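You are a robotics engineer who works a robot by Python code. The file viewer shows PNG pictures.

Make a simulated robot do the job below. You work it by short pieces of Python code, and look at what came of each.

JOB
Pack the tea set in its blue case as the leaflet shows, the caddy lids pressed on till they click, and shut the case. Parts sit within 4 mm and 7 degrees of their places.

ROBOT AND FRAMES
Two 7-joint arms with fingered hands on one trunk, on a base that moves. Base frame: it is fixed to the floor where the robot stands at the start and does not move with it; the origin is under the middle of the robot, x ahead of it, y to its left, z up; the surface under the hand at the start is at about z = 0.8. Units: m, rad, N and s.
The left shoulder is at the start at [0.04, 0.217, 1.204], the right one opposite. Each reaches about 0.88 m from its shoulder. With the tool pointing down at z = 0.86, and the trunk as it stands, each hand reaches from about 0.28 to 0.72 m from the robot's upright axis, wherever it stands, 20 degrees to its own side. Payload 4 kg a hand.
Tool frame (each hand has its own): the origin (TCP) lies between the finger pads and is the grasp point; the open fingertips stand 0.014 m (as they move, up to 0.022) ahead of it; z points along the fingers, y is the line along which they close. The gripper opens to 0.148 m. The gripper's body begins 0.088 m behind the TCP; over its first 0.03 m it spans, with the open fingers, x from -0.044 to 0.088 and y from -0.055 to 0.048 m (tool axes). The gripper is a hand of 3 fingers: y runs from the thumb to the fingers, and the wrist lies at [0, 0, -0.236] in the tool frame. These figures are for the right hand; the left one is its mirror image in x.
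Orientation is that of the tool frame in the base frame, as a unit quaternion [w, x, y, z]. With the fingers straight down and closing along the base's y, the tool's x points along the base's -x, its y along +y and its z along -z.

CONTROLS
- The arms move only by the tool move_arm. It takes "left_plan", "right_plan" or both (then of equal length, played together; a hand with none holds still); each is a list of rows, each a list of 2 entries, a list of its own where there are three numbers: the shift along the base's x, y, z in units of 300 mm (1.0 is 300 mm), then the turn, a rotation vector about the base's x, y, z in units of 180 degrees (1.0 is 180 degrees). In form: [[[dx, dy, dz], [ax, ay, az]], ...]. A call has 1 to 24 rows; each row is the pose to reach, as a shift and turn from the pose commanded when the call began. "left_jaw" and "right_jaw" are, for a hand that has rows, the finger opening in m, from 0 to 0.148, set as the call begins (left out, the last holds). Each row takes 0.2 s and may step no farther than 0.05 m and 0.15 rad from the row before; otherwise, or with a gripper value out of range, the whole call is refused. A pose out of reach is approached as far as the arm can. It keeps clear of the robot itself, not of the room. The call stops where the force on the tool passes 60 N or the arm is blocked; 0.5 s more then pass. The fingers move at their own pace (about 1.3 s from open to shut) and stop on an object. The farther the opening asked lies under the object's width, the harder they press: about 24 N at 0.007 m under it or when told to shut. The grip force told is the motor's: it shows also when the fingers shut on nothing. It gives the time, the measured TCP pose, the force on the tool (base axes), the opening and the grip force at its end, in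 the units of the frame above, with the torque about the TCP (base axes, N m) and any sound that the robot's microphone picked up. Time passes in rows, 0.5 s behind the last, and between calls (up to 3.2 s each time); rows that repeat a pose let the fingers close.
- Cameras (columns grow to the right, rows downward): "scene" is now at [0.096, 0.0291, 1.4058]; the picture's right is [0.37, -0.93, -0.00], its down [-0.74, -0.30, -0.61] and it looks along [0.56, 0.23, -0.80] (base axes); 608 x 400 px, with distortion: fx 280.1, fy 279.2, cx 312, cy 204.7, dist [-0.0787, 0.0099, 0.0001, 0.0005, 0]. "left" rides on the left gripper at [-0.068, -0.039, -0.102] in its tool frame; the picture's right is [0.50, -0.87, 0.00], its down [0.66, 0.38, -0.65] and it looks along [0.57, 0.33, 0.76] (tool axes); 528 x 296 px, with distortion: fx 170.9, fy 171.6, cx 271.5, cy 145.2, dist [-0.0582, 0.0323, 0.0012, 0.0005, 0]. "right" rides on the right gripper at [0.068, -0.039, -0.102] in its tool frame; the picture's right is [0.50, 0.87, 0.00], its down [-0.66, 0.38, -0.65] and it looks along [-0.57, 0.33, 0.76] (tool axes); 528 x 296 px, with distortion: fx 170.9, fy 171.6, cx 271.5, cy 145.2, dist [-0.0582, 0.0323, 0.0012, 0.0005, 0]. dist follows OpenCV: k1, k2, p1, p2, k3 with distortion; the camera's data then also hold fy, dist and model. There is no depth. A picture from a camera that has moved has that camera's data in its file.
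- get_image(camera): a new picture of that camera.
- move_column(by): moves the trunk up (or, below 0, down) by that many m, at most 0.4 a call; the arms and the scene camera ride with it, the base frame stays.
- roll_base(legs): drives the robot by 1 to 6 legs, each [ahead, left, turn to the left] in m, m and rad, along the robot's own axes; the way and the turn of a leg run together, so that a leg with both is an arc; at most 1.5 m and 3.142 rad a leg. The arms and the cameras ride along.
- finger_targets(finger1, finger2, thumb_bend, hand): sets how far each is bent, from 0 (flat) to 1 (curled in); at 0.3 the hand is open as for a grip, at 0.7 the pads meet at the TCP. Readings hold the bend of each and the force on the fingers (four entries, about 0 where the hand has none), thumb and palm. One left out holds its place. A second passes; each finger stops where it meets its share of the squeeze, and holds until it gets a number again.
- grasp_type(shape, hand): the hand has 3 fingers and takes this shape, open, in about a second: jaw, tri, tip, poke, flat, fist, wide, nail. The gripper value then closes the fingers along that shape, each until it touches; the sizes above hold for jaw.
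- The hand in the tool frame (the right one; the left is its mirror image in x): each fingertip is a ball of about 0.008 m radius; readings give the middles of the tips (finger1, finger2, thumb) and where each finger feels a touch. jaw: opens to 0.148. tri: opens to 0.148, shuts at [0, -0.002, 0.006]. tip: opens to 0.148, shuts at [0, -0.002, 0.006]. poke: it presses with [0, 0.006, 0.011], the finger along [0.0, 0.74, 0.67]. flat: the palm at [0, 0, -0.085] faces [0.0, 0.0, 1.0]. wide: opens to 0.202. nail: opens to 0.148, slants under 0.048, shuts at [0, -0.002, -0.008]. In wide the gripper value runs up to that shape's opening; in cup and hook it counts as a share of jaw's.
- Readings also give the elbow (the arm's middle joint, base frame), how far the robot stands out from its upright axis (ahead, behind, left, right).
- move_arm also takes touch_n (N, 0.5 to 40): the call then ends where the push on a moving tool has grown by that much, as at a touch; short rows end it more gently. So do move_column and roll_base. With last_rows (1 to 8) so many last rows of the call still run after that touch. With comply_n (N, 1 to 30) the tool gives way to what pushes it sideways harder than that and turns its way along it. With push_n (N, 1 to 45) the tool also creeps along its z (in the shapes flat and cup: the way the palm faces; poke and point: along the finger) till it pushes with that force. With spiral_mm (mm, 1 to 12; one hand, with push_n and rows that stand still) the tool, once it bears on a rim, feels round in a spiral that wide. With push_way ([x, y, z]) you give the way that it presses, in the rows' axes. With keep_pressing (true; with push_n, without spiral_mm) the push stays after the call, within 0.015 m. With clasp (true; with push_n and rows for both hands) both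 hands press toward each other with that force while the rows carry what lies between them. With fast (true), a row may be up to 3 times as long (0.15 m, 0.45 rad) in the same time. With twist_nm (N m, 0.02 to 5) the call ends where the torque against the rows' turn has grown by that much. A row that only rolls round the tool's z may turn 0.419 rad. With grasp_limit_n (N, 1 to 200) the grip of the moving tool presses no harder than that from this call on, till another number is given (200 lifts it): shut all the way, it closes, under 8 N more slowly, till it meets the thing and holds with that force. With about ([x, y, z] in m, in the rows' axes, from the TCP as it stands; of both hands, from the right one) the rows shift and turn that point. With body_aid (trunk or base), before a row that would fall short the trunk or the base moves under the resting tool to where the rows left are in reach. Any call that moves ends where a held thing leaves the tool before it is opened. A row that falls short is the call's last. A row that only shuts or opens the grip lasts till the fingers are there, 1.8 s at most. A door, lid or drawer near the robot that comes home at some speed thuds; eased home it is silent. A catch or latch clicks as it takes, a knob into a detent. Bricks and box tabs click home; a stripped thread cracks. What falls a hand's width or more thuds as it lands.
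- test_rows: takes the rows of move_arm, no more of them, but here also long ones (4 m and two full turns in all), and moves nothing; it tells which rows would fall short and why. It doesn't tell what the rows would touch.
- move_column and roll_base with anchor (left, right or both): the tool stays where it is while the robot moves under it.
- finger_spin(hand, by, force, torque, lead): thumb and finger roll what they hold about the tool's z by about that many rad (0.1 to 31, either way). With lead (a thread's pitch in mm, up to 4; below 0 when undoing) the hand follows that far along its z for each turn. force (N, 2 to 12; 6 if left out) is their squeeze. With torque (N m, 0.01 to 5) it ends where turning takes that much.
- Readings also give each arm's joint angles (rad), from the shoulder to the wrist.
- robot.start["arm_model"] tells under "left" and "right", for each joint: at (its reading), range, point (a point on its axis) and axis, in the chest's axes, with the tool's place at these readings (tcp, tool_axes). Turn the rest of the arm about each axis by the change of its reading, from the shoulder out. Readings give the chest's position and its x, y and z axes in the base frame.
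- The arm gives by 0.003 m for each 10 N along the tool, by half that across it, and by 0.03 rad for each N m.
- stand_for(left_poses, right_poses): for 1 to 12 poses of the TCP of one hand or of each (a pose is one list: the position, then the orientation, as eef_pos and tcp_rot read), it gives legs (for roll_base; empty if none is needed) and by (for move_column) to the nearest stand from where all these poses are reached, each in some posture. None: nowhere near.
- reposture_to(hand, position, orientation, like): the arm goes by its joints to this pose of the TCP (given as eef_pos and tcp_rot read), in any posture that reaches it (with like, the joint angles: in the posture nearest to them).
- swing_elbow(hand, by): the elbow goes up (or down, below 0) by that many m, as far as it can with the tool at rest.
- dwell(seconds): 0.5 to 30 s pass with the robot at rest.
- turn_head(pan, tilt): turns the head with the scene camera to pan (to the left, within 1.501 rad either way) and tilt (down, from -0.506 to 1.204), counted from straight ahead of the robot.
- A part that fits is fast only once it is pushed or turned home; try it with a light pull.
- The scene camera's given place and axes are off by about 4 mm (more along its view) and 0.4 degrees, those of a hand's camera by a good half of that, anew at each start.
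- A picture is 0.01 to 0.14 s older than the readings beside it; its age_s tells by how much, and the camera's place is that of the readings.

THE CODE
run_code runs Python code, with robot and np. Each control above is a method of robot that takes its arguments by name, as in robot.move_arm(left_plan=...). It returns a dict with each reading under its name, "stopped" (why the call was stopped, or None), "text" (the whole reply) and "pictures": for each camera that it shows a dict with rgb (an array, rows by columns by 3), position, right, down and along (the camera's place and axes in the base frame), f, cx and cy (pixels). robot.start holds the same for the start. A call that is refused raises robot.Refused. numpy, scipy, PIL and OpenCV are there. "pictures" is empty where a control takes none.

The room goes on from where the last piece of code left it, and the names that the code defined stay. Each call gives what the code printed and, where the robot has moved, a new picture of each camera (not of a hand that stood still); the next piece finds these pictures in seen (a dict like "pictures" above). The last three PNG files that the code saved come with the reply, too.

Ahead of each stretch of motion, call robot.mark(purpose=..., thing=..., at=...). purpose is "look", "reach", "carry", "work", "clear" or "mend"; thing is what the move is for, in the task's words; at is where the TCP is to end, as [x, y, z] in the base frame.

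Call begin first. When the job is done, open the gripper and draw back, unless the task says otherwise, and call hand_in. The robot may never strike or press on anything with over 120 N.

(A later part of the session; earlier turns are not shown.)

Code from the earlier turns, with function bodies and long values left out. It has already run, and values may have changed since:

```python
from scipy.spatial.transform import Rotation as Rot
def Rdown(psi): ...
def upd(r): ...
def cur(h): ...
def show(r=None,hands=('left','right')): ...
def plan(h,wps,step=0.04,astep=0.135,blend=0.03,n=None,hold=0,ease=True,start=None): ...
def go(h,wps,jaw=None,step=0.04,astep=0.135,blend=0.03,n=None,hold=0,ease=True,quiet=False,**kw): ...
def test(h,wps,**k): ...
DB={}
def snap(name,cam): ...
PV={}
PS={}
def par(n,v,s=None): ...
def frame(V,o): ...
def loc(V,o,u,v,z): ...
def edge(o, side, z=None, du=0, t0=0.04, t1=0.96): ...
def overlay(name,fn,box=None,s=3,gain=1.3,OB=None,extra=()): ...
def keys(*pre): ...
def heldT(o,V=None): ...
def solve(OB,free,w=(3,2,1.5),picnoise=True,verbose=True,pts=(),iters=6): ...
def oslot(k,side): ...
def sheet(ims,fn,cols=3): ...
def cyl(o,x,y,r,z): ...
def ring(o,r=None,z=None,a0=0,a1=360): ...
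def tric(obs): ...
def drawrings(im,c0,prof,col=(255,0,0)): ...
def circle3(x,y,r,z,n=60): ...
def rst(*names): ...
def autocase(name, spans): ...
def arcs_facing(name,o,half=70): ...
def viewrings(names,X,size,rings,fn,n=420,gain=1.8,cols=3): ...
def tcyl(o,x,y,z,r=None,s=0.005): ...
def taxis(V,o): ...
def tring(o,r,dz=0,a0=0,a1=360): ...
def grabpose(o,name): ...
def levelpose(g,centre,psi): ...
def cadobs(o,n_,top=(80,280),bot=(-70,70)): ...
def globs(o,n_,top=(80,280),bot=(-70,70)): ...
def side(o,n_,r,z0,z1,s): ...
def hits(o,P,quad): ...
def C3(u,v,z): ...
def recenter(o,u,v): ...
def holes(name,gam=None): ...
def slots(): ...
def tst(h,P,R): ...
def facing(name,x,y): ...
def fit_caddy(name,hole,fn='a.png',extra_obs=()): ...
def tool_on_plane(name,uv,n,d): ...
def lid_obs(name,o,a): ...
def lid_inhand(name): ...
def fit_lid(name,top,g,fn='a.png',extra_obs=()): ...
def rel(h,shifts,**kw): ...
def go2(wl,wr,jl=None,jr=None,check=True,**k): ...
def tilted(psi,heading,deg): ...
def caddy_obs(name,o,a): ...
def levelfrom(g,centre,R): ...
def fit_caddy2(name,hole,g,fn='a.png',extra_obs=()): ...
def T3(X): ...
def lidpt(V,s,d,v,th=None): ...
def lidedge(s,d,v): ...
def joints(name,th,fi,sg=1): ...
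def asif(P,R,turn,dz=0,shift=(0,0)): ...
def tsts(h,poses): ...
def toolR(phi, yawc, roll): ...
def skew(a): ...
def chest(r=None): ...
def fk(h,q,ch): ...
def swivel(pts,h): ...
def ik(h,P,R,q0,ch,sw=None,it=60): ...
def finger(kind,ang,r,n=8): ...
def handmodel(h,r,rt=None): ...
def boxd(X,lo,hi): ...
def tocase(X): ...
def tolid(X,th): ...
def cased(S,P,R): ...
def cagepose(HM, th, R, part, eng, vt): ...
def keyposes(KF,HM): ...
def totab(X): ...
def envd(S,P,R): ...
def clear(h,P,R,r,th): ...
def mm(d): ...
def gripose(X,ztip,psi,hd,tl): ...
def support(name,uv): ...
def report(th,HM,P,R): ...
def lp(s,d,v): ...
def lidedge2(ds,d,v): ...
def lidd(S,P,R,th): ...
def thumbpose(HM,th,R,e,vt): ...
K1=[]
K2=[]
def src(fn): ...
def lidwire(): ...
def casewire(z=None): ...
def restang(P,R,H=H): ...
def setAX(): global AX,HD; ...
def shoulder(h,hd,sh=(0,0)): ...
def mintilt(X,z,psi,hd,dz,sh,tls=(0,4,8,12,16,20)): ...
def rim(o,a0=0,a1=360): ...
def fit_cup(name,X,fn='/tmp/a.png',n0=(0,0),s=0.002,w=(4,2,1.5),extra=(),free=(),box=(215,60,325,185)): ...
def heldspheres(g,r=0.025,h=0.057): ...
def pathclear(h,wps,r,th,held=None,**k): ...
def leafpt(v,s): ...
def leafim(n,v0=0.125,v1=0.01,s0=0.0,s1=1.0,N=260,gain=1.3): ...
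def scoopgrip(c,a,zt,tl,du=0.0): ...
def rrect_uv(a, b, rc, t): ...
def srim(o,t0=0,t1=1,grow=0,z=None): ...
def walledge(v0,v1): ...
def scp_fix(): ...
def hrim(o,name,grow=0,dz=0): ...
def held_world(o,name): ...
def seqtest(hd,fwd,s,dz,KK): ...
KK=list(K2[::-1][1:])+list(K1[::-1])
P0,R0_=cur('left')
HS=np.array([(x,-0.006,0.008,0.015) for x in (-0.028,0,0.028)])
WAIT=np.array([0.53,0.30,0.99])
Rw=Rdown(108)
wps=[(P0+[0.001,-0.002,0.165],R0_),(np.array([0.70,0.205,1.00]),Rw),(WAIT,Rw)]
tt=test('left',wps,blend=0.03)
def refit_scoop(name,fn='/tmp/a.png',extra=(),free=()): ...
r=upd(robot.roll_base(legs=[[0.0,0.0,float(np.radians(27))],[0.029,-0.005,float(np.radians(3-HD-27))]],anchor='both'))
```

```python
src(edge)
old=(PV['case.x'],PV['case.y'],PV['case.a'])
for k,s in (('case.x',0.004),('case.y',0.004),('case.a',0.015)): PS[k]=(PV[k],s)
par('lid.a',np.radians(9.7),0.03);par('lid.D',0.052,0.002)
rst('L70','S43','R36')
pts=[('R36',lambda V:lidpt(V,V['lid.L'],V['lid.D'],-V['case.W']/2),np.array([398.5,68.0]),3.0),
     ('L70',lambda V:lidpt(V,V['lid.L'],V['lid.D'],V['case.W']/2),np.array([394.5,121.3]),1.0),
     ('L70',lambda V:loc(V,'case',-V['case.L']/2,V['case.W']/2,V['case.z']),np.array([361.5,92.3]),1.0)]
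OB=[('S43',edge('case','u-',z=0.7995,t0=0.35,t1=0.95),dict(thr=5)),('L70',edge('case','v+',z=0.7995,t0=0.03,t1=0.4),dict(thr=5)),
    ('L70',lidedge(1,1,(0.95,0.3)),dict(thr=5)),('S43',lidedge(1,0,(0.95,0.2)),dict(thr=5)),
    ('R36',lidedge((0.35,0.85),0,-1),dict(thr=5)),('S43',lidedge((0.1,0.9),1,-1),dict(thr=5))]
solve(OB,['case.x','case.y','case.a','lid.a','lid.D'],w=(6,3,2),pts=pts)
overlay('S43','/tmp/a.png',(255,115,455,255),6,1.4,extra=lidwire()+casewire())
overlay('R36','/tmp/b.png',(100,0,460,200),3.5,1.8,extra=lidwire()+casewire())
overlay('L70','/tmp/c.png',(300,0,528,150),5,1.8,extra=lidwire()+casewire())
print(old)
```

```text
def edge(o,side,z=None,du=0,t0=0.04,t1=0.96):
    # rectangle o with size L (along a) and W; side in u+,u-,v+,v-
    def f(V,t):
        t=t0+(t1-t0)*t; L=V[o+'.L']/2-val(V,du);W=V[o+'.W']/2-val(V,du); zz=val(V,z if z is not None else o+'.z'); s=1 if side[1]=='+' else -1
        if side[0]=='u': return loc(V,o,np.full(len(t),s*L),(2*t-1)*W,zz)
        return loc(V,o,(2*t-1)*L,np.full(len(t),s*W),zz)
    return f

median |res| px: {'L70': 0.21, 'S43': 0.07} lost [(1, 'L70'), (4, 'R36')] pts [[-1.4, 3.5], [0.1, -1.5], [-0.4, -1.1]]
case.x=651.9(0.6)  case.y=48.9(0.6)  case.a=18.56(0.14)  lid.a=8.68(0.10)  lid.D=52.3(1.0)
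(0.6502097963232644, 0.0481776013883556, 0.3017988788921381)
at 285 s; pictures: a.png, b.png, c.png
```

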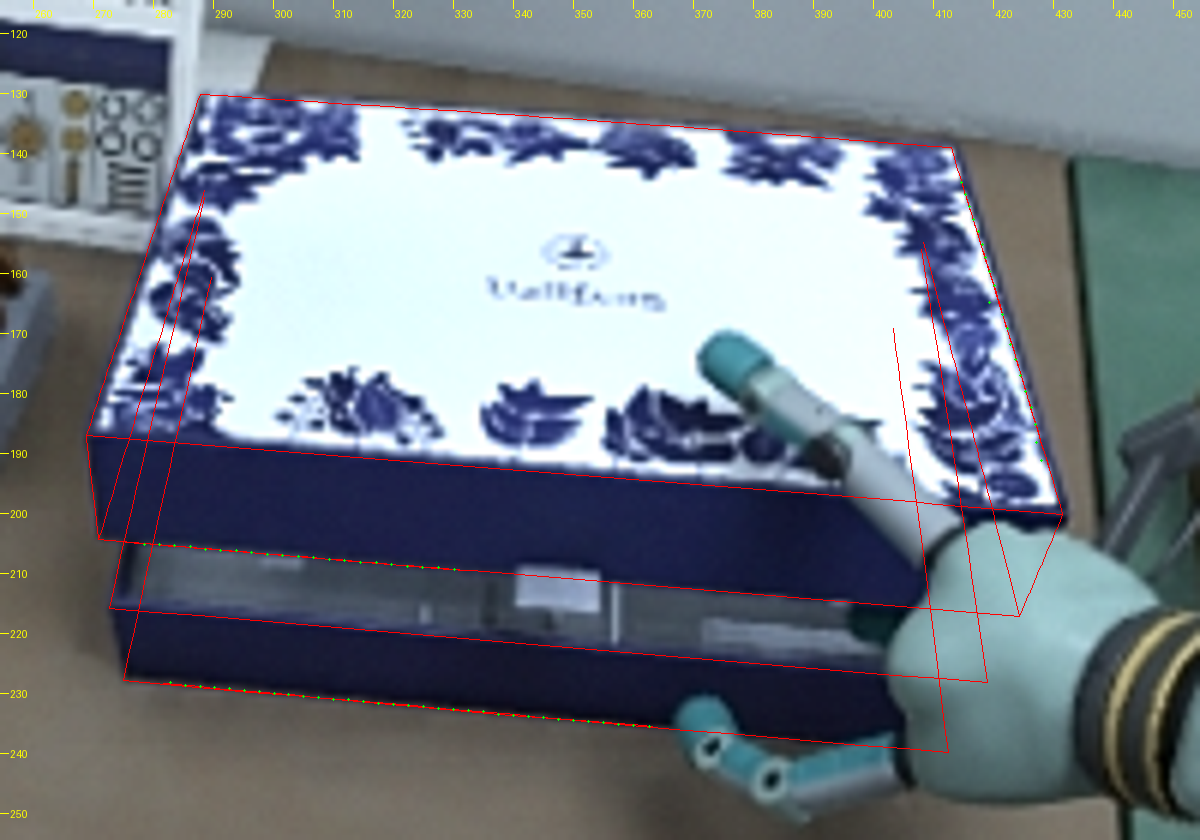

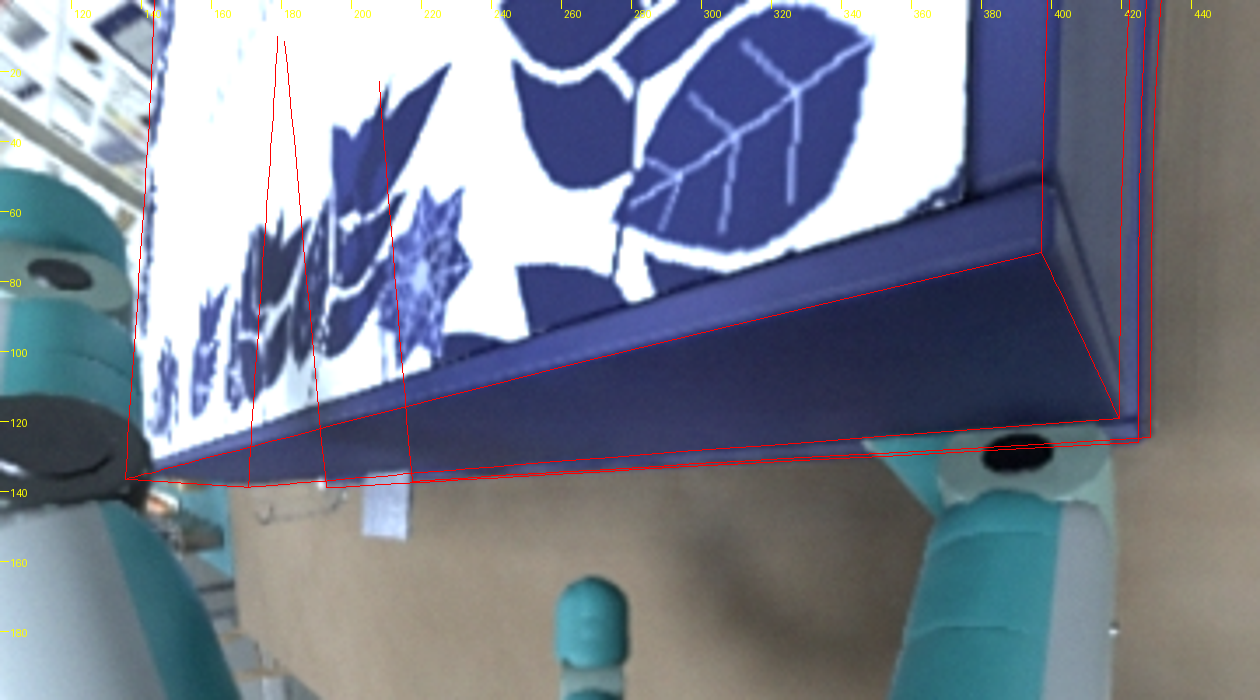

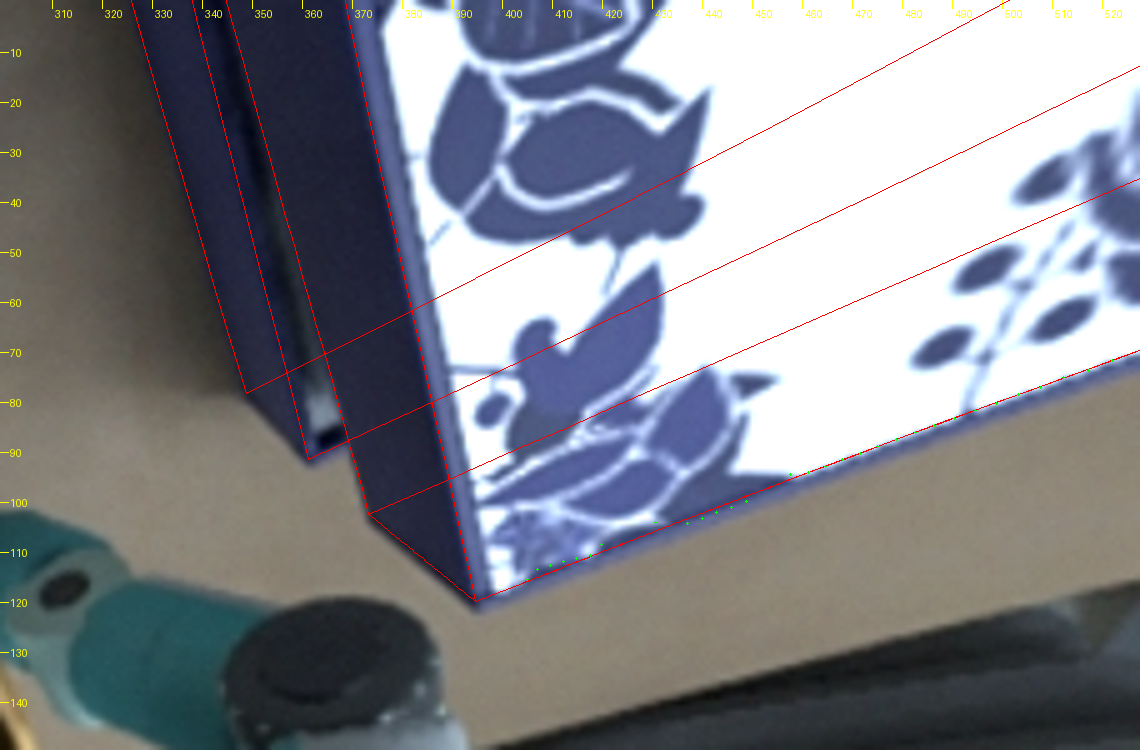

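```python
PV['case.x'],PV['case.y'],PV['case.a']=0.6515,0.0486,np.radians(18.4);PV['lid.D']=0.0526
def follow(KK,old):
    Q=Rot.from_euler('z',PV['case.a']-old[2]);return [(np.array([PV['case.x'],PV['case.y'],0])+Q.apply(np.array(k[0])-[old[0],old[1],0]),Q*k[1]) for k in KK]
K1n,K2n=follow(K1,old),follow(K2,old)
def hold_report(P,R,r=0.054,rt=0.099):
    H=handmodel('right',r,rt);S=H['fcam'];ths=np.arange(2,104,0.25)
    tip=tocase(P[None]+R.apply(S[-1:,:3]))[0]
    f=np.array([lidd(S,P,R,t_).min() for t_ in ths]);tb=np.array([lidd(H['thumb'],P,R,t_).min() for t_ in ths])
    th=ths[np.where(f<0)[0].max()] if (f<0).any() else -1
    hi=ths[(ths>th-6)&(tb<0)];hi=hi.min() if len(hi) else -1
    print('rest %.1f thumb %.1f'%(th,hi),'F',np.round(tolid(P[None]+R.apply(S[-1:,:3]),th)[0],3),'T',np.round(tolid(P[None]+R.apply(H['thumb'][-1:,:3]),th)[0],3),{k:round(lidd(v,P,R,th).min()*1e3) for k,v in H.items()},'wall',round(min(envd(v,P,R)[0].min() for v in H.values())*1e3))
hold_report(*cur('right'))
for k in K2n[::-1]+K1n[-1:]: hold_report(*k)
for k in K1n[::-1]: hold_report(*k,0.054,0.055)
print(tsts('right',K2n[::-1][1:]+K1n[::-1]))
```

```text
rest 10.2 thumb 14.8 F [ 0.224 -0.128 -0.028] T [ 0.216 -0.044  0.077] {'thumb': 17, 'fcam': -1, 'ffar': 45, 'body': 37, 'cam': 25} wall 360
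rest 11.0 thumb 14.5 F [ 0.225 -0.139 -0.029] T [ 0.222 -0.053  0.074] {'thumb': 13, 'fcam': 0, 'ffar': 51, 'body': 37, 'cam': 27} wall 365
rest 19.0 thumb 22.5 F [ 0.224 -0.139 -0.025] T [ 0.226 -0.049  0.074] {'thumb': 14, 'fcam': 0, 'ffar': 50, 'body': 45, 'cam': 33} wall 351
rest 30.0 thumb 34.2 F [ 0.222 -0.14  -0.021] T [ 0.227 -0.048  0.077] {'thumb': 17, 'fcam': 0, 'ffar': 46, 'body': 54, 'cam': 42} wall 319
rest 42.0 thumb 47.2 F [ 0.22  -0.142 -0.015] T [ 0.228 -0.053  0.084] {'thumb': 22, 'fcam': 0, 'ffar': 40, 'body': 62, 'cam': 53} wall 274
rest 52.0 thumb 59.5 F [ 0.218 -0.144 -0.011] T [ 0.225 -0.062  0.095] {'thumb': 28, 'fcam': 0, 'ffar': 31, 'body': 65, 'cam': 61} wall 224
rest 61.0 thumb 72.0 F [ 0.218 -0.139 -0.006] T [ 0.226 -0.071  0.109] {'thumb': 37, 'fcam': -1, 'ffar': 18, 'body': 67, 'cam': 69} wall 174
rest 61.0 thumb 62.5 F [ 0.218 -0.139 -0.006] T [ 0.225 -0.079  0.066] {'thumb': 5, 'fcam': -1, 'ffar': 18, 'body': 67, 'cam': 69} wall 210
rest 67.0 thumb 70.2 F [ 0.215 -0.139 -0.003] T [ 0.226 -0.086  0.075] {'thumb': 14, 'fcam': -1, 'ffar': 8, 'body': 63, 'cam': 71} wall 177
rest 75.5 thumb 80.2 F [ 0.196 -0.137  0.011] T [ 0.227 -0.087  0.085] {'thumb': 18, 'fcam': -1, 'ffar': 3, 'body': 44, 'cam': 62} wall 132
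rest 84.5 thumb 91.2 F [ 0.177 -0.136  0.035] T [ 0.228 -0.086  0.098] {'thumb': 21, 'fcam': 0, 'ffar': 4, 'body': 18, 'cam': 43} wall 83
rest 98.0 thumb 100.5 F [ 0.17  -0.134  0.041] T [ 0.241 -0.086  0.081] {'thumb': 4, 'fcam': -1, 'ffar': 5, 'body': 20, 'cam': 27} wall 45
every row is in reach
at 285 s; pictures: scene
```

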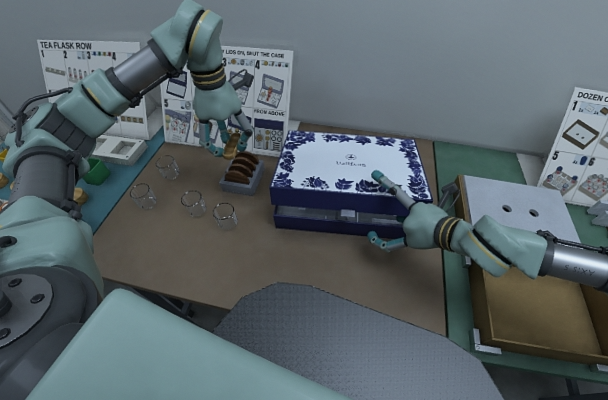

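```python
cc,e1,e2=frame(PV,'case');E2=np.r_[e2,0];E1=np.r_[e1,0]
seq=K2n[::-1][1:]+K1n[-1:]
wps=[(k[0]+E2*d,k[1]) for k,d in zip(seq,(0.009,0.007,0.004,0.002,0))]
tt=test('right',wps,step=0.026,blend=0.02)
if 'every row' in tt['text']:
    robot.mark(purpose='work',thing='lid of the blue case',at=[float(x) for x in K1n[0][0]])
    r=go('right',wps,step=0.026,blend=0.02)
    if r['stopped'] is None and r['right_finger forces'][0]+r['right_finger forces'][1]<3:
        r=upd(robot.finger_targets(thumb_bend=0.44,hand='right'));show(r,('right',))
```

```text
11 rows: every row is in reach
right fingertips at the last pose, as now bent (base frame): [[0.703, -0.075, 1.043], [0.663, -0.003, 1.044], [0.775, 0.012, 1.114]]
t 288.2 stopped: None base [0.0777, -0.1099, 0.045] chest [0.082, -0.1066, 1.2013]
  right [0.7035, -0.0311, 1.0628] yaw -149.5 z [ 0.425  0.258 -0.867] F [-0.7, -0.6, 0.0] M [0.02, 0.03, -0.01] gap 0.1178 gf 0.7 bend [0.48, 0.47, 0.27] ff [0.5, 0.0, 0.1, 0.0, 0.0, 0.1]
    tips [[0.0406, 0.0282, 0.0062], [-0.0442, 0.0266, 0.006], [0.0002, -0.099, -0.0021]] q [1.838, 0.194, -1.773, 1.442, -2.023, 1.269, 0.482]
   ['left_touch: [[-0.0181, 0.0069, 0.0055], [0.0208, 0.0073, 0.007], [0.0005, -0.0193, 0.0064]]', 'right_touch: [[0.0541, 0.0252, -0.0223], -, -]', "right joints allow a turn about the tool's z of: [2.967, -3.491]", 'stops so far: 1']
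t 289.6 stopped: None base [0.0777, -0.1099, 0.045] chest [0.082, -0.1065, 1.2013]
  right [0.7035, -0.0314, 1.0626] yaw -149.5 z [ 0.425  0.258 -0.867] F [-0.1, -0.5, -0.1] M [0.02, -0.03, -0.07] gap 0.0964 gf 0.2 bend [0.48, 0.47, 0.35] ff [0.4, 0.1, 0.0, 0.2, 0.1, 0.0]
    tips [[0.0406, 0.0282, 0.0062], [-0.0442, 0.0266, 0.006], [0.0002, -0.0776, 0.0072]] q [1.838, 0.195, -1.773, 1.442, -2.023, 1.269, 0.482]
   ['left_mean force: [0.0, -0.14, -0.16]', 'left_touch: [[-0.018, 0.0069, 0.0052], [0.0202, 0.0073, 0.0068], [0.0002, -0.0198, 0.0063]]', 'right_mean force: [-0.33, -0.2, -0.33]', 'right_touch: [[0.0542, 0.0248, -0.0231], -, -]', 'stops so far: 1']
at 290 s; pictures: scene, right
```

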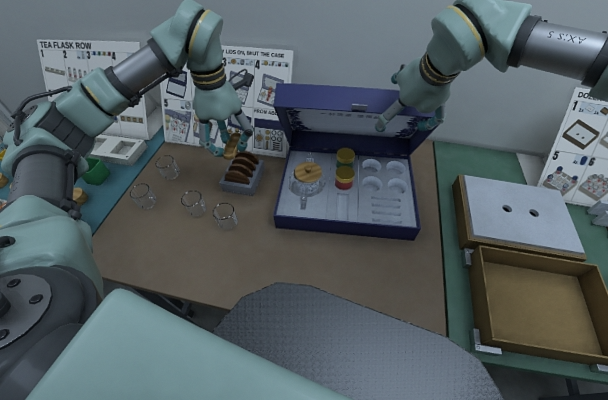

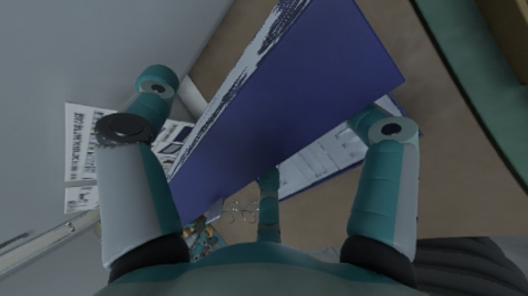

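```python
r=robot.get_image(camera='right');print(r['text']);print([k for k in r.keys()])
```

```text
taken
['stopped', 'text', 'taken', 'pictures']
at 290 s; pictures: none, as the robot has not moved
```

```python
r=upd(robot.dwell(seconds=0.5));show(r,('right',))
```

```text
t 290.1 stopped: None base [0.0777, -0.1099, 0.045] chest [0.082, -0.1065, 1.2013]
  right [0.7035, -0.0314, 1.0626] yaw -149.5 z [ 0.425  0.258 -0.867] F [0.3, -1.1, -0.4] M [0.02, 0.0, -0.02] gap 0.0896 gf 0.2 bend [0.48, 0.47, 0.44] ff [0.4, 0.1, 0.0, 0.0, 0.0, 0.0]
    tips [[0.0406, 0.0282, 0.0062], [-0.0442, 0.0266, 0.006], [0.0003, -0.0692, 0.0073]] q [1.838, 0.195, -1.773, 1.442, -2.023, 1.269, 0.482]
   ['left_mean force: [0.03, 0.2, 0.16]', 'left_touch: [[-0.0184, 0.0064, 0.0049], [0.0196, 0.007, 0.0068], [0.0001, -0.02, 0.0058]]', 'right_mean force: [-0.31, 0.32, -0.28]', 'right_touch: [[0.0532, 0.0256, -0.0229], -, -]', 'stops so far: 1']
at 290 s; pictures: scene, right
```

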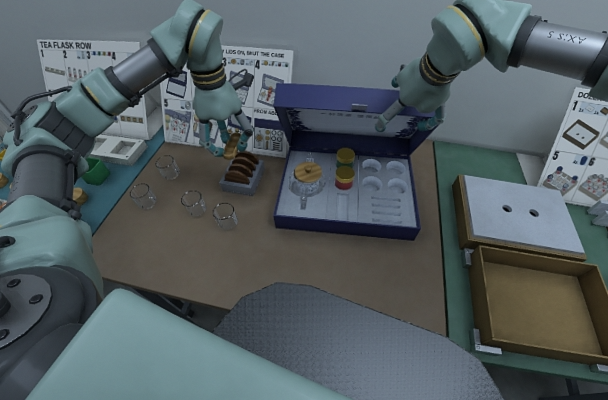

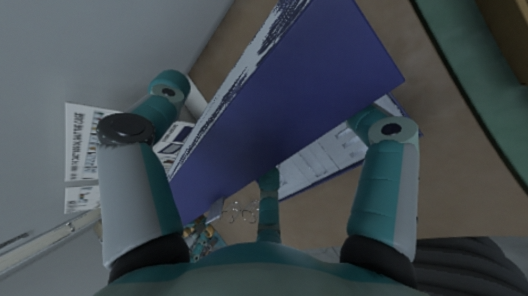

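```python
seq=K1n[::-1][1:]
wps=[(k[0],k[1]) for k in seq]
wps[-1]=(wps[-1][0]+E1*0.002,wps[-1][1])
tt=test('right',wps,step=0.017,blend=0.02)
if 'every row' in tt['text']:
    r=go('right',wps,step=0.017,blend=0.02,jaw=0.095)
    for n,c_ in (('S44','scene'),('R37','right')):
        snap(n,c_);DB[n]['open']=False;DB[n]['masks']=[]
    PV['lid.a']=np.radians(100.3)
    overlay('S44','/tmp/a.png',(255,20,475,255),4.5,1.4,OB=[],extra=lidwire()+casewire())
    overlay('R37','/tmp/b.png',(100,0,460,250),3.2,1.8,OB=[],extra=lidwire()+casewire())
```

```text
12 rows: every row is in reach
right fingertips at the last pose, as now bent (base frame): [[0.87, -0.012, 1.018], [0.841, 0.067, 1.022], [0.914, 0.046, 1.094]]
t 293.9 stopped: None base [0.0777, -0.1099, 0.045] chest [0.0831, -0.1057, 1.2006]
  right [0.8675, 0.0318, 1.0462] yaw -160.2 z [ 0.719  0.3   -0.627] F [1.2, -0.4, 0.4] M [-0.01, 0.02, 0.0] gap 0.0963 gf 0.1 bend [0.44, 0.44, 0.44] ff [0.0, 0.0, 0.1, 0.1, 0.1, 0.1]
    tips [[0.0484, 0.0282, 0.0052], [-0.0482, 0.0277, 0.0063], [-0.0004, -0.056, 0.0057]] q [1.606, -0.14, -1.719, 0.639, -2.155, 0.841, 0.482]
   ['left_touch: [[-0.0178, 0.0074, 0.0053], [0.0203, 0.0065, 0.007], [0.0003, -0.0197, 0.0065]]', "right joints allow a turn about the tool's z of: [2.793, -3.491]", 'stops so far: 1']
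at 294 s; pictures: scene, right, a.png, b.png
```

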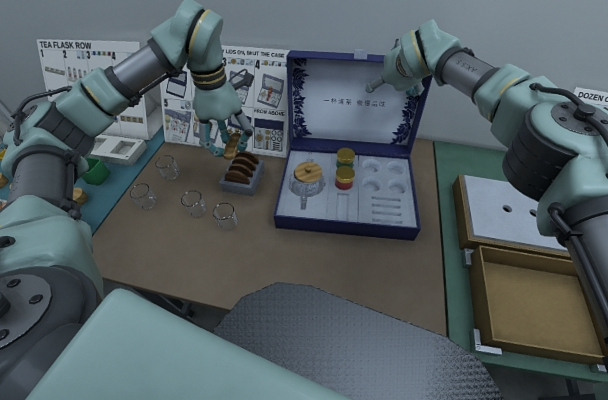

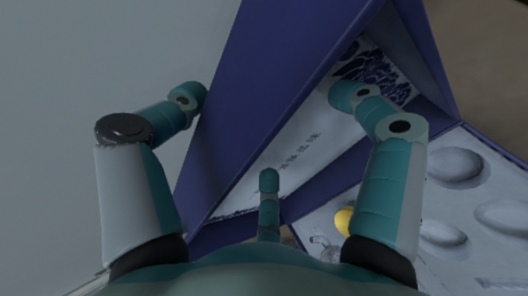

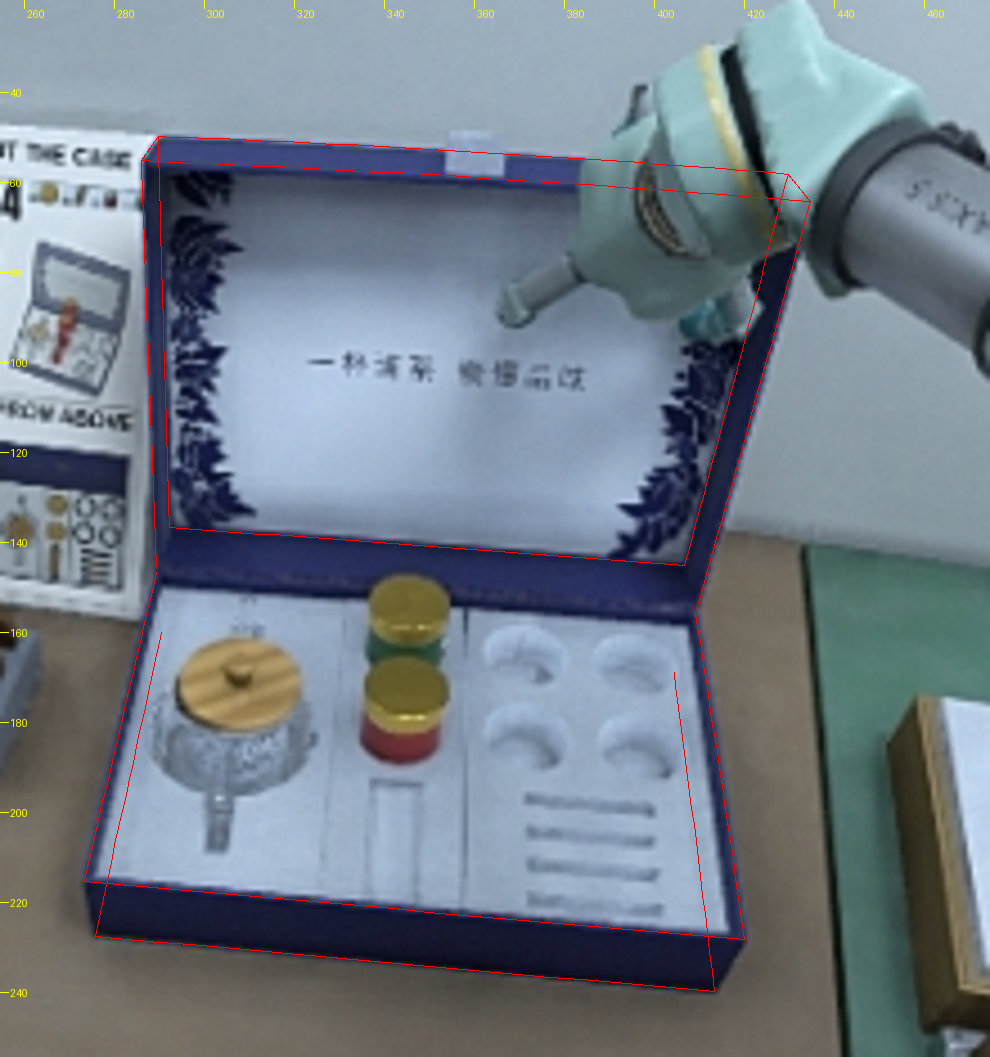

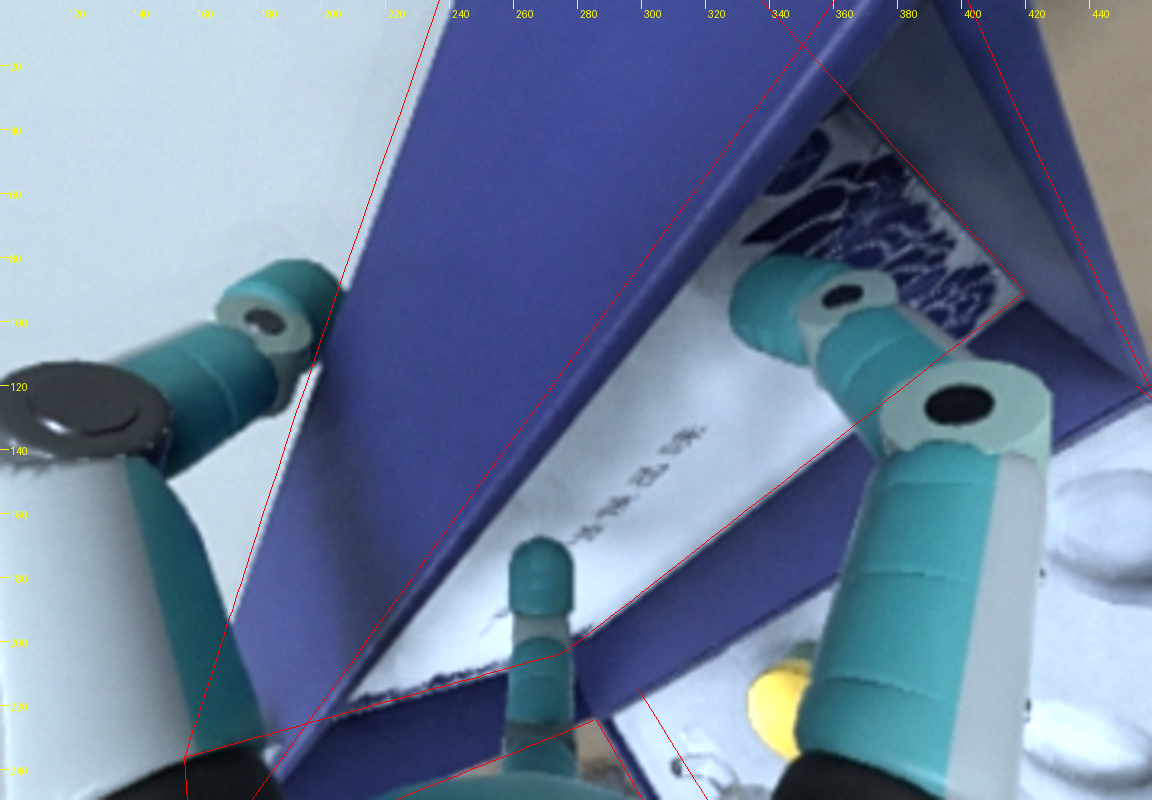

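```python
recenter('j1',0,0.0105);recenter('j2',0,0.1084);recenter('j3',0,-0.0992)
CYL={'green':(0.0772,0.0105,0.026,0.885),'red':(0.0073,0.0105,0.026,0.885),'pot':(0.005,0.1084,0.048,0.885),'knob':(0.005,0.1084,0.01,0.905),'handle':(-0.06,0.1084,0.02,0.88)}
def contd(S,P,R,skip=()):
    Y=tocase(P+R.apply(S[:,:3]));o={}
    for k,(u,v,r_,z) in CYL.items():
        if k in skip: continue
        a=np.hypot(Y[:,0]-u,Y[:,1]-v)-r_;b=Y[:,2]-z;o[k]=float((np.where((a<0)&(b<0),np.maximum(a,b),np.hypot(np.maximum(a,0),np.maximum(b,0)))-S[:,3]).min())
    return o
def pathcont(h,wps,r,held=None,**k):
    p0,R0=cur(h);rows=plan(h,wps,**k);out={};prev=np.zeros((2,3));S=np.vstack(list(handmodel(h,r).values())+([held] if held is not None else []))
    for row in rows:
        row=np.array(row)
        for s in (0.33,0.67,1):
            x=prev+(row-prev)*s
            for kk,v in contd(S,p0+x[0]*0.3,Rot.from_rotvec(x[1]*np.pi)*R0).items(): out[kk]=min(out.get(kk,9),v)
        prev=row
    return mm(out)
Pr,Rr=cur('right');H=handmodel('right',0.056)
for off in ([0,0,0],[0,-0.008,-0.01],[0,-0.012,-0.03],[0,-0.012,-0.06],[0,-0.008,-0.09]):
    print(off,{k:round(lidd(v,Pr+Rr.apply(off),Rr,100.3).min()*1e3) for k,v in H.items()})
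PARK=np.array([0.60,-0.29,1.14]);Rpark=Rot.from_euler('z',-10,degrees=True)*Rr
wr=[(Pr+Rr.apply([0,-0.012,-0.02]),Rr),(Pr+Rr.apply([0,-0.012,-0.09]),Rr),(PARK,Rpark)]
print(pathclear('right',wr,0.056,100.3,blend=0.015));test('right',wr,blend=0.015)
def scoop_pose(centre,heading):
    p,Ro=heldT('hs');R=Rot.from_euler('z',heading)*Rot.from_matrix(Ro).inv();return np.array(centre)-R.apply(p),R
SL=C3(-0.0698,0.0105,0.845)
Pq,Rq=scoop_pose(SL+[0,0,0.016+0.010],PV['case.a'])
print(Pq,Rq.as_matrix()[:,2],contd(np.vstack(list(handmodel('left',0.03).values())),Pq-[0,0,0.014],Rq))
wl=[(np.array([0.54,0.10,0.97]),Rq),(Pq+[-0.003,0,0.05],Rq),(Pq,Rq)]
print(pathclear('left',wl,0.025,100.3,HS),pathcont('left',wl,0.025,HS));test('left',wl)
```

```text
[0, 0, 0] {'thumb': 2, 'fcam': 6, 'ffar': 12, 'body': 29, 'cam': 34}
[0, -0.008, -0.01] {'thumb': 9, 'fcam': 11, 'ffar': 17, 'body': 39, 'cam': 46}
[0, -0.012, -0.03] {'thumb': 17, 'fcam': 20, 'ffar': 29, 'body': 59, 'cam': 66}
[0, -0.012, -0.06] {'thumb': 31, 'fcam': 26, 'ffar': 27, 'body': 89, 'cam': 95}
[0, -0.008, -0.09] {'thumb': 42, 'fcam': 37, 'ffar': 42, 'body': 119, 'cam': 123}
{'lid': 5, 'case': 176, 'wall': 47, 'leaf': 216, 'tab': 219}
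13 rows: every row is in reach
right fingertips at the last pose, as now bent (base frame): [[0.597, -0.342, 1.112], [0.578, -0.247, 1.114], [0.64, -0.285, 1.178]]
[0.5784 0.0421 0.8727] [ 0.0429 -0.0095 -0.999 ] {'green': 0.07249517635764754, 'red': 0.01238087318385988, 'pot': 0.014146334673005807, 'knob': 0.047008686008426975, 'handle': 0.04307674568971881}
{'lid': 127, 'case': 13, 'wall': 271, 'leaf': 205, 'tab': 59, 'hlid': 153, 'hcase': 4, 'hwall': 319, 'hleaf': 194} {'green': 78, 'red': 9, 'pot': 22, 'knob': 51, 'handle': 45}
10 rows: every row is in reach
left fingertips at the last pose, as now bent (base frame): [[0.592, 0.059, 0.87], [0.557, 0.047, 0.868], [0.587, 0.018, 0.868]]
at 294 s; pictures: scene
```

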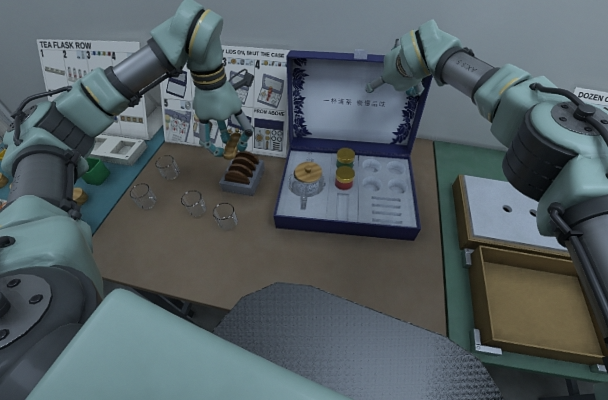

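```python
robot.mark(purpose='clear',thing='lid of the blue case',at=[float(x) for x in PARK])
r=go('right',wr,blend=0.015,step=0.036)
PV['hs.r0']=np.radians(0.4);PV['hs.r1']=np.radians(0.3)
Pq,Rq=scoop_pose(SL+[0,0,0.016+0.010],PV['case.a'])
wl=[(np.array([0.54,0.10,0.97]),Rq),(Pq+[-0.004,0,0.05],Rq),(Pq,Rq)]
if r['stopped'] is None:
    robot.mark(purpose='carry',thing='scoop',at=[float(x) for x in Pq-[0,0,0.014]])
    r=go('left',wl,step=0.036)
    for n,c_ in (('S45','scene'),('L71','left')):
        snap(n,c_);DB[n]['open']=False;DB[n]['masks']=[]
    refit_scoop('L71')
    def slotedge(side,o='j1'):
        # scoop slot in the case frame
        def f(V,t):
            if side[0]=='v': return loc(V,'slt',(2*t-1)*V['slt.L']/2,np.full(len(t),V['slt.W']/2*(1 if side[1]=='+' else -1)),0.8448)
            return loc(V,'slt',np.full(len(t),V['slt.L']/2*(1 if side[1]=='+' else -1)),(2*t-1)*V['slt.W']/2,0.8448)
        return f
    par('slt.x',SL[0],0.002);par('slt.y',SL[1],0.002);par('slt.a',PV['case.a'],0.008);par('slt.L',0.083,0.0005);par('slt.W',0.029,0.0005);par('slt.z',0.8448,0.0003)
    overlay('L71','/tmp/b.png',(130,0,430,230),4,1.3,OB=[],extra=[slotedge(s) for s in ('u+','u-','v+','v-')]+[edge('case','u-',du='case.t')]+[edge('j1',s) for s in ('u+','u-')])
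```

```text
t 298.0 stopped: None base [0.0777, -0.1099, 0.045] chest [0.0806, -0.1073, 1.2012]
  right [0.5997, -0.2924, 1.1371] yaw -170.2 z [ 0.76   0.165 -0.629] F [0.4, -0.3, 1.1] M [-0.04, 0.01, 0.0] gap 0.0963 gf 0.1 bend [0.44, 0.44, 0.44] ff [0.0, 0.0, 0.0, 0.0, 0.0, 0.1]
    tips [[0.0484, 0.0282, 0.0052], [-0.0482, 0.0277, 0.0063], [-0.0004, -0.056, 0.0057]] q [2.136, 0.977, -1.916, 2.396, -2.553, 1.396, 1.054]
   ['left_touch: [[-0.0179, 0.0068, 0.0047], [0.0201, 0.0075, 0.007], [0.0003, -0.02, 0.0059]]', "right joints allow a turn about the tool's z of: [2.443, -4.538]", 'stops so far: 1']
t 301.3 stopped: None base [0.0777, -0.1099, 0.045] chest [0.0822, -0.109, 1.2032]
  left [0.5781, 0.0422, 0.8722] yaw 108.3 z [ 0.028  0.001 -1.   ] F [0.0, -0.3, 1.0] M [0.0, -0.04, 0.01] gap 0.0341 gf 6.4 bend [0.63, 0.62, 0.61] ff [4.4, 3.7, 0.0, 0.1, 8.1, 0.0]
    tips [[-0.0172, 0.0118, 0.004], [0.02, 0.0121, 0.0049], [0.0003, -0.0251, 0.0059]] q [1.23, 0.51, -1.361, 1.7, -2.548, 1.997, -0.812]
   ['left_touch: [[-0.0185, 0.0072, 0.0056], [0.0199, 0.0068, 0.0077], [-0.0006, -0.0203, 0.0061]]', "left joints allow a turn about the tool's z of: [2.443, -4.014]", 'stops so far: 1']
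median |res| px: {'L71': 0.13} lost [] pts []
scp.hl=38.5(0.3)  scp.hw=12.2(0.1)  scp.rc=0.60(0.02)  hs.p0=-1.7(0.4)  hs.r0=1.14(1.65)  hs.p1=-6.5(0.3)  hs.r1=-0.03(0.96)  hs.p2=1.9(0.8)  hs.r2=-0.54(0.42)
(array([0.5814, 0.0365, 0.8689]), array([17.74, -0.34,  0.72])) [-0.0017 -0.0065  0.0019]
at 301 s; pictures: scene, right, left, a.png, b.png
```

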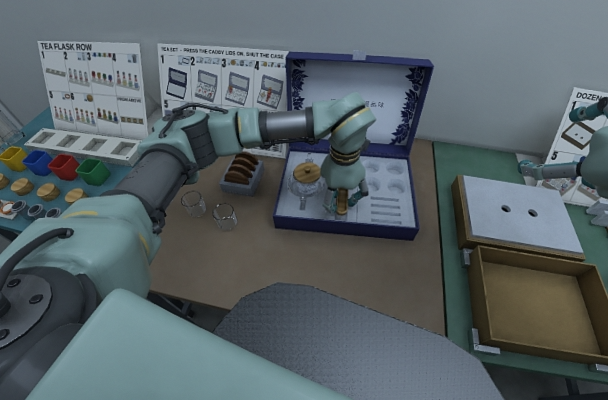

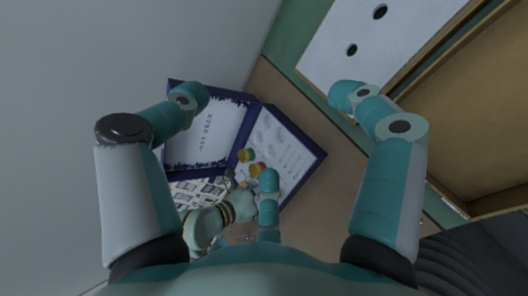

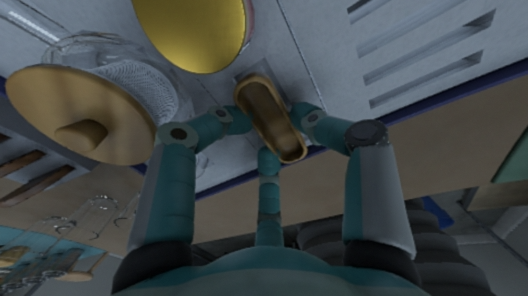

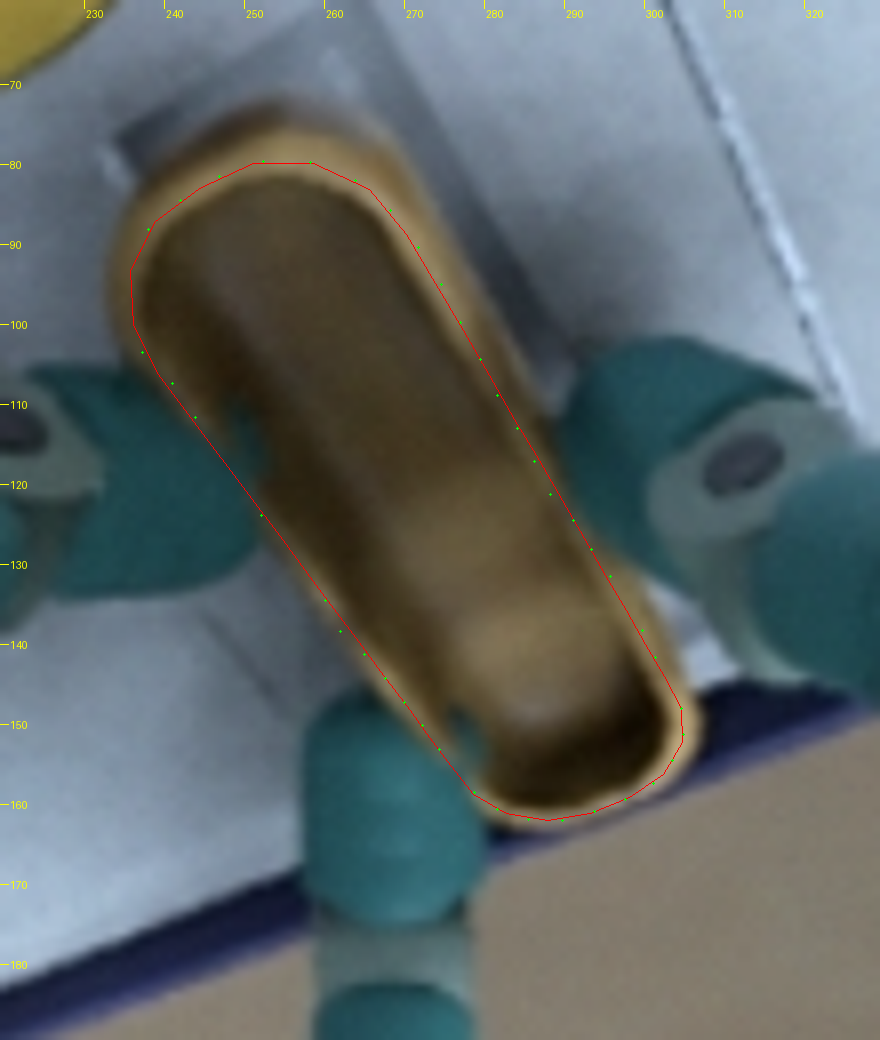

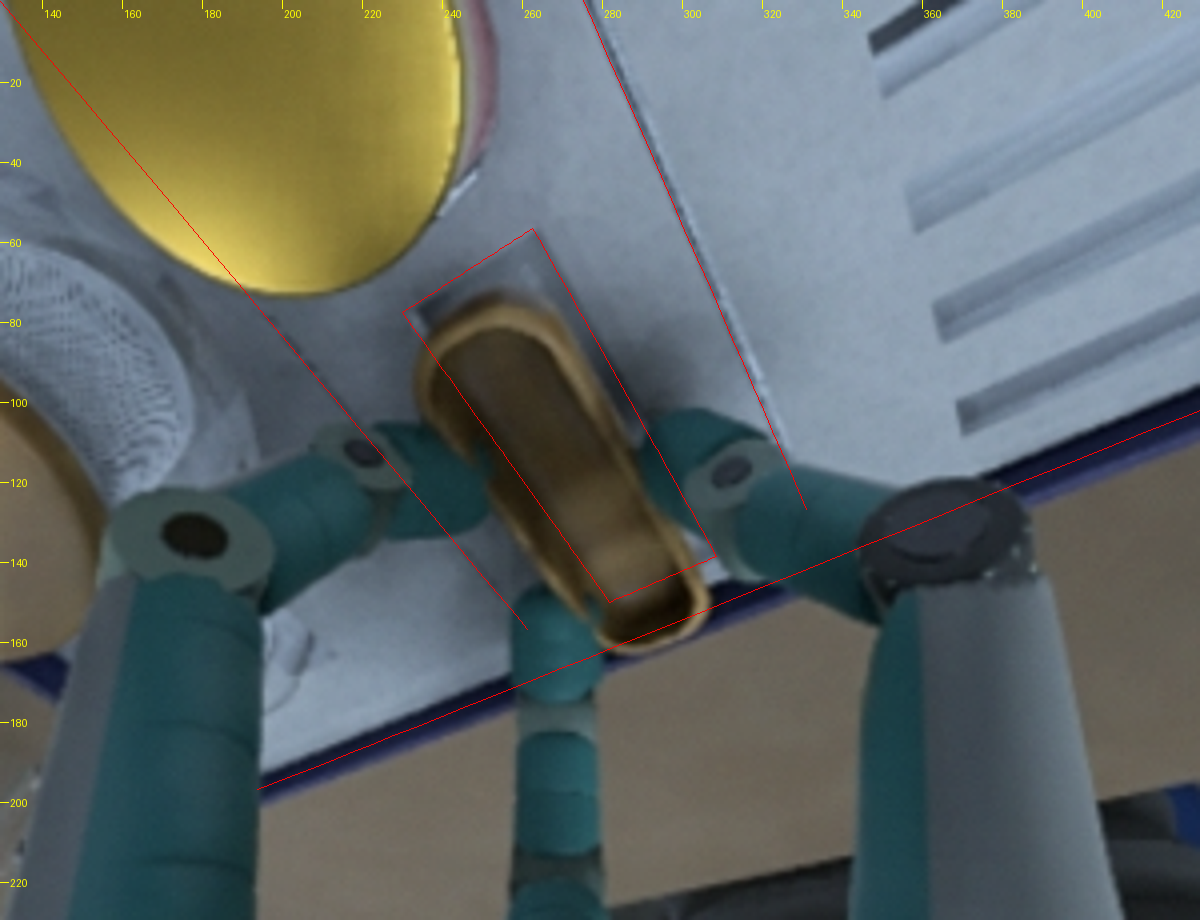

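```python
def part(f,t0,t1): return lambda V,t:f(V,t0+(t1-t0)*t)
rst('L71')
for k,s in (('case.x',0.002),('case.y',0.002),('case.a',0.01)): PS[k]=(PV[k],s)
par('slt.a',PV['case.a'],0.006)
OB=[('L71',part(slotedge('u+'),0.08,0.9),dict(thr=1.0)),('L71',part(slotedge('v-'),0.5,0.97),dict(thr=1.0)),('L71',part(slotedge('v+'),0.92,0.99),dict(thr=1.0))]
OB2=[('L71',edge('case','u-',du='case.t',z='j2.z',t0=0.03,t1=0.25),dict(thr=15)),('L71',edge('case','u-',du='case.t',z='j2.z',t0=0.63,t1=0.72),dict(thr=15)),('L71',edge('case','u-',t0=0.03,t1=0.25),dict(thr=15)),('L71',edge('case','u-',t0=0.63,t1=0.72),dict(thr=15))]
solve(OB+OB2,['slt.x','slt.y','slt.a','case.x','case.y','case.a'],w=(3,2,1.5),picnoise=False)
overlay('L71','/tmp/b.png',(180,30,480,230),4,1.3,extra=[slotedge(s) for s in ('u+','u-','v+','v-')])
c_,e_=held_world('hs','L71');print(c_,e_,'slot',PV['slt.x'],PV['slt.y'],np.degrees(PV['slt.a']),tocase(np.array([[PV['slt.x'],PV['slt.y'],0]])))
```

```text
median |res| px: {'L71': 0.2} lost [(5, 'L71')] pts []
slt.x=581.7(0.1)  slt.y=35.3(0.1)  slt.a=17.96(0.22)  case.x=650.8(0.6)  case.y=48.4(1.9)  case.a=18.67(0.06)
[0.5814 0.0365 0.8689] [17.74 -0.34  0.72] slot 0.5817448062399732 0.03528440066759419 17.95917146562847 [[-0.0697  0.0097  0.    ]]
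at 301 s; pictures: b.png
```

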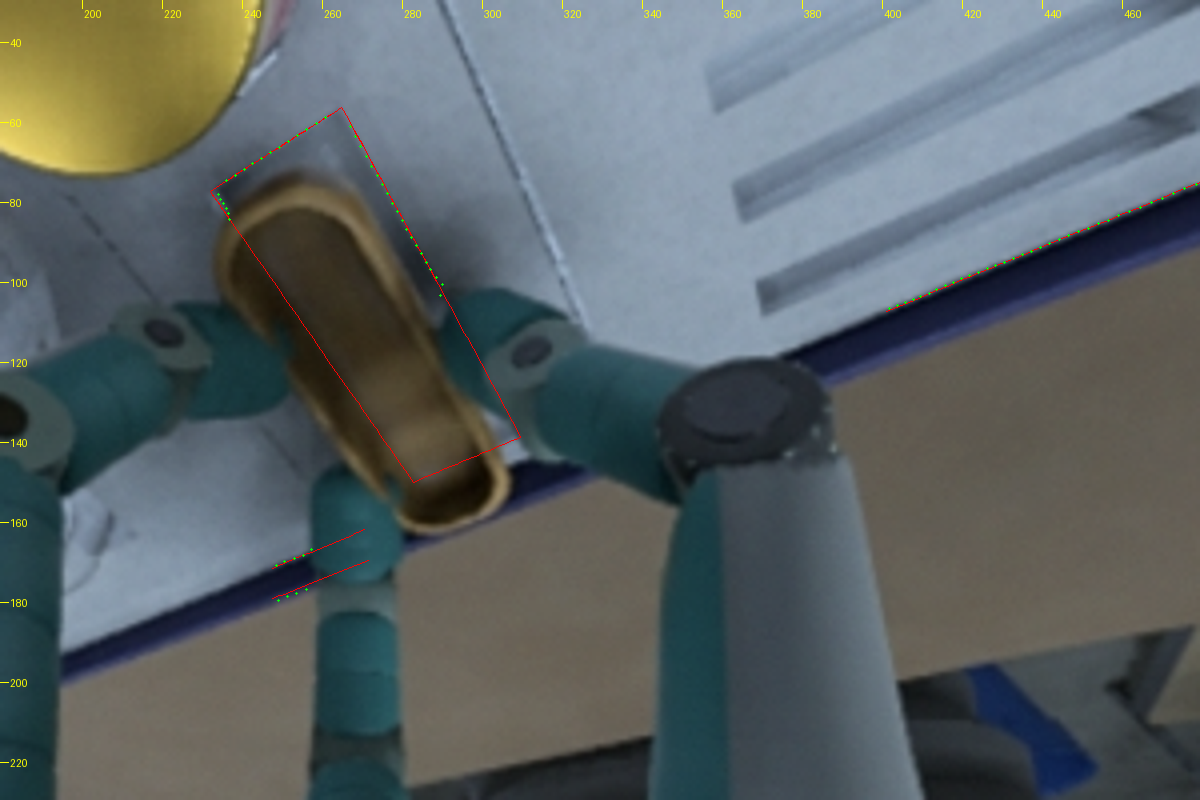

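```python
def lower(h,d,depths,rot=(0,0,0),touch=2.5,**kw):
    rows=[[[float(d[0]/0.3),float(d[1]/0.3),float(-z/0.3)],[float(x/np.pi) for x in rot]] for z in depths]
    r=upd(robot.move_arm(**{h+'_plan':rows},touch_n=touch,**kw));show(r,(h,));return r
r=lower('left',(0.0003,-0.0012),(0.003,0.006,0.009,0.012,0.0145,0.016),rot=(0,0,np.radians(0.45)))
snap('L72','left');DB['L72']['open']=False;DB['L72']['masks']=[]
refit_scoop('L72')
```

```text
t 303.0 stopped: stopped in row 6 (left hand): the force on the tool changed by as much as was asked; the commanded pose now lies on the row's line, as far along as the tool got base [0.0777, -0.1099, 0.045] chest [0.0821, -0.109, 1.2032]
  left [0.5783, 0.042, 0.8603] yaw 108.7 z [ 0.027 -0.002 -1.   ] F [0.7, 0.1, 0.8] M [-0.04, 0.0, 0.0] gap 0.0341 gf 6.0 bend [0.63, 0.62, 0.61] ff [4.8, 3.7, 0.0, 0.0, 9.9, 0.0]
    tips [[-0.0172, 0.0118, 0.004], [0.02, 0.0121, 0.0049], [0.0003, -0.0251, 0.0059]] q [1.21, 0.503, -1.367, 1.684, -2.557, 1.972, -0.799]
   ['left_touch: [[-0.0182, 0.0072, 0.0051], [0.0204, 0.0072, 0.0063], [0.0012, -0.0206, 0.0066]]', "left joints allow a turn about the tool's z of: [2.443, -4.014]", 'stops so far: 1', "stopped in row 6 (left hand): the force on the tool changed by as much as was asked; the commanded pose now lies on the row's line, as far along as the tool got"]
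median |res| px: {'L72': 0.14} lost [] pts []
scp.hl=38.5(0.3)  scp.hw=12.2(0.1)  scp.rc=0.60(0.02)  hs.p0=-1.7(0.4)  hs.r0=1.25(1.67)  hs.p1=-6.5(0.3)  hs.r1=-0.18(0.95)  hs.p2=1.8(0.8)  hs.r2=-0.28(0.39)
(array([0.5815, 0.0362, 0.8577]), array([18.53, -0.33,  0.86])) [-0.0017 -0.0065  0.0018]
at 303 s; pictures: scene, left, a.png
```

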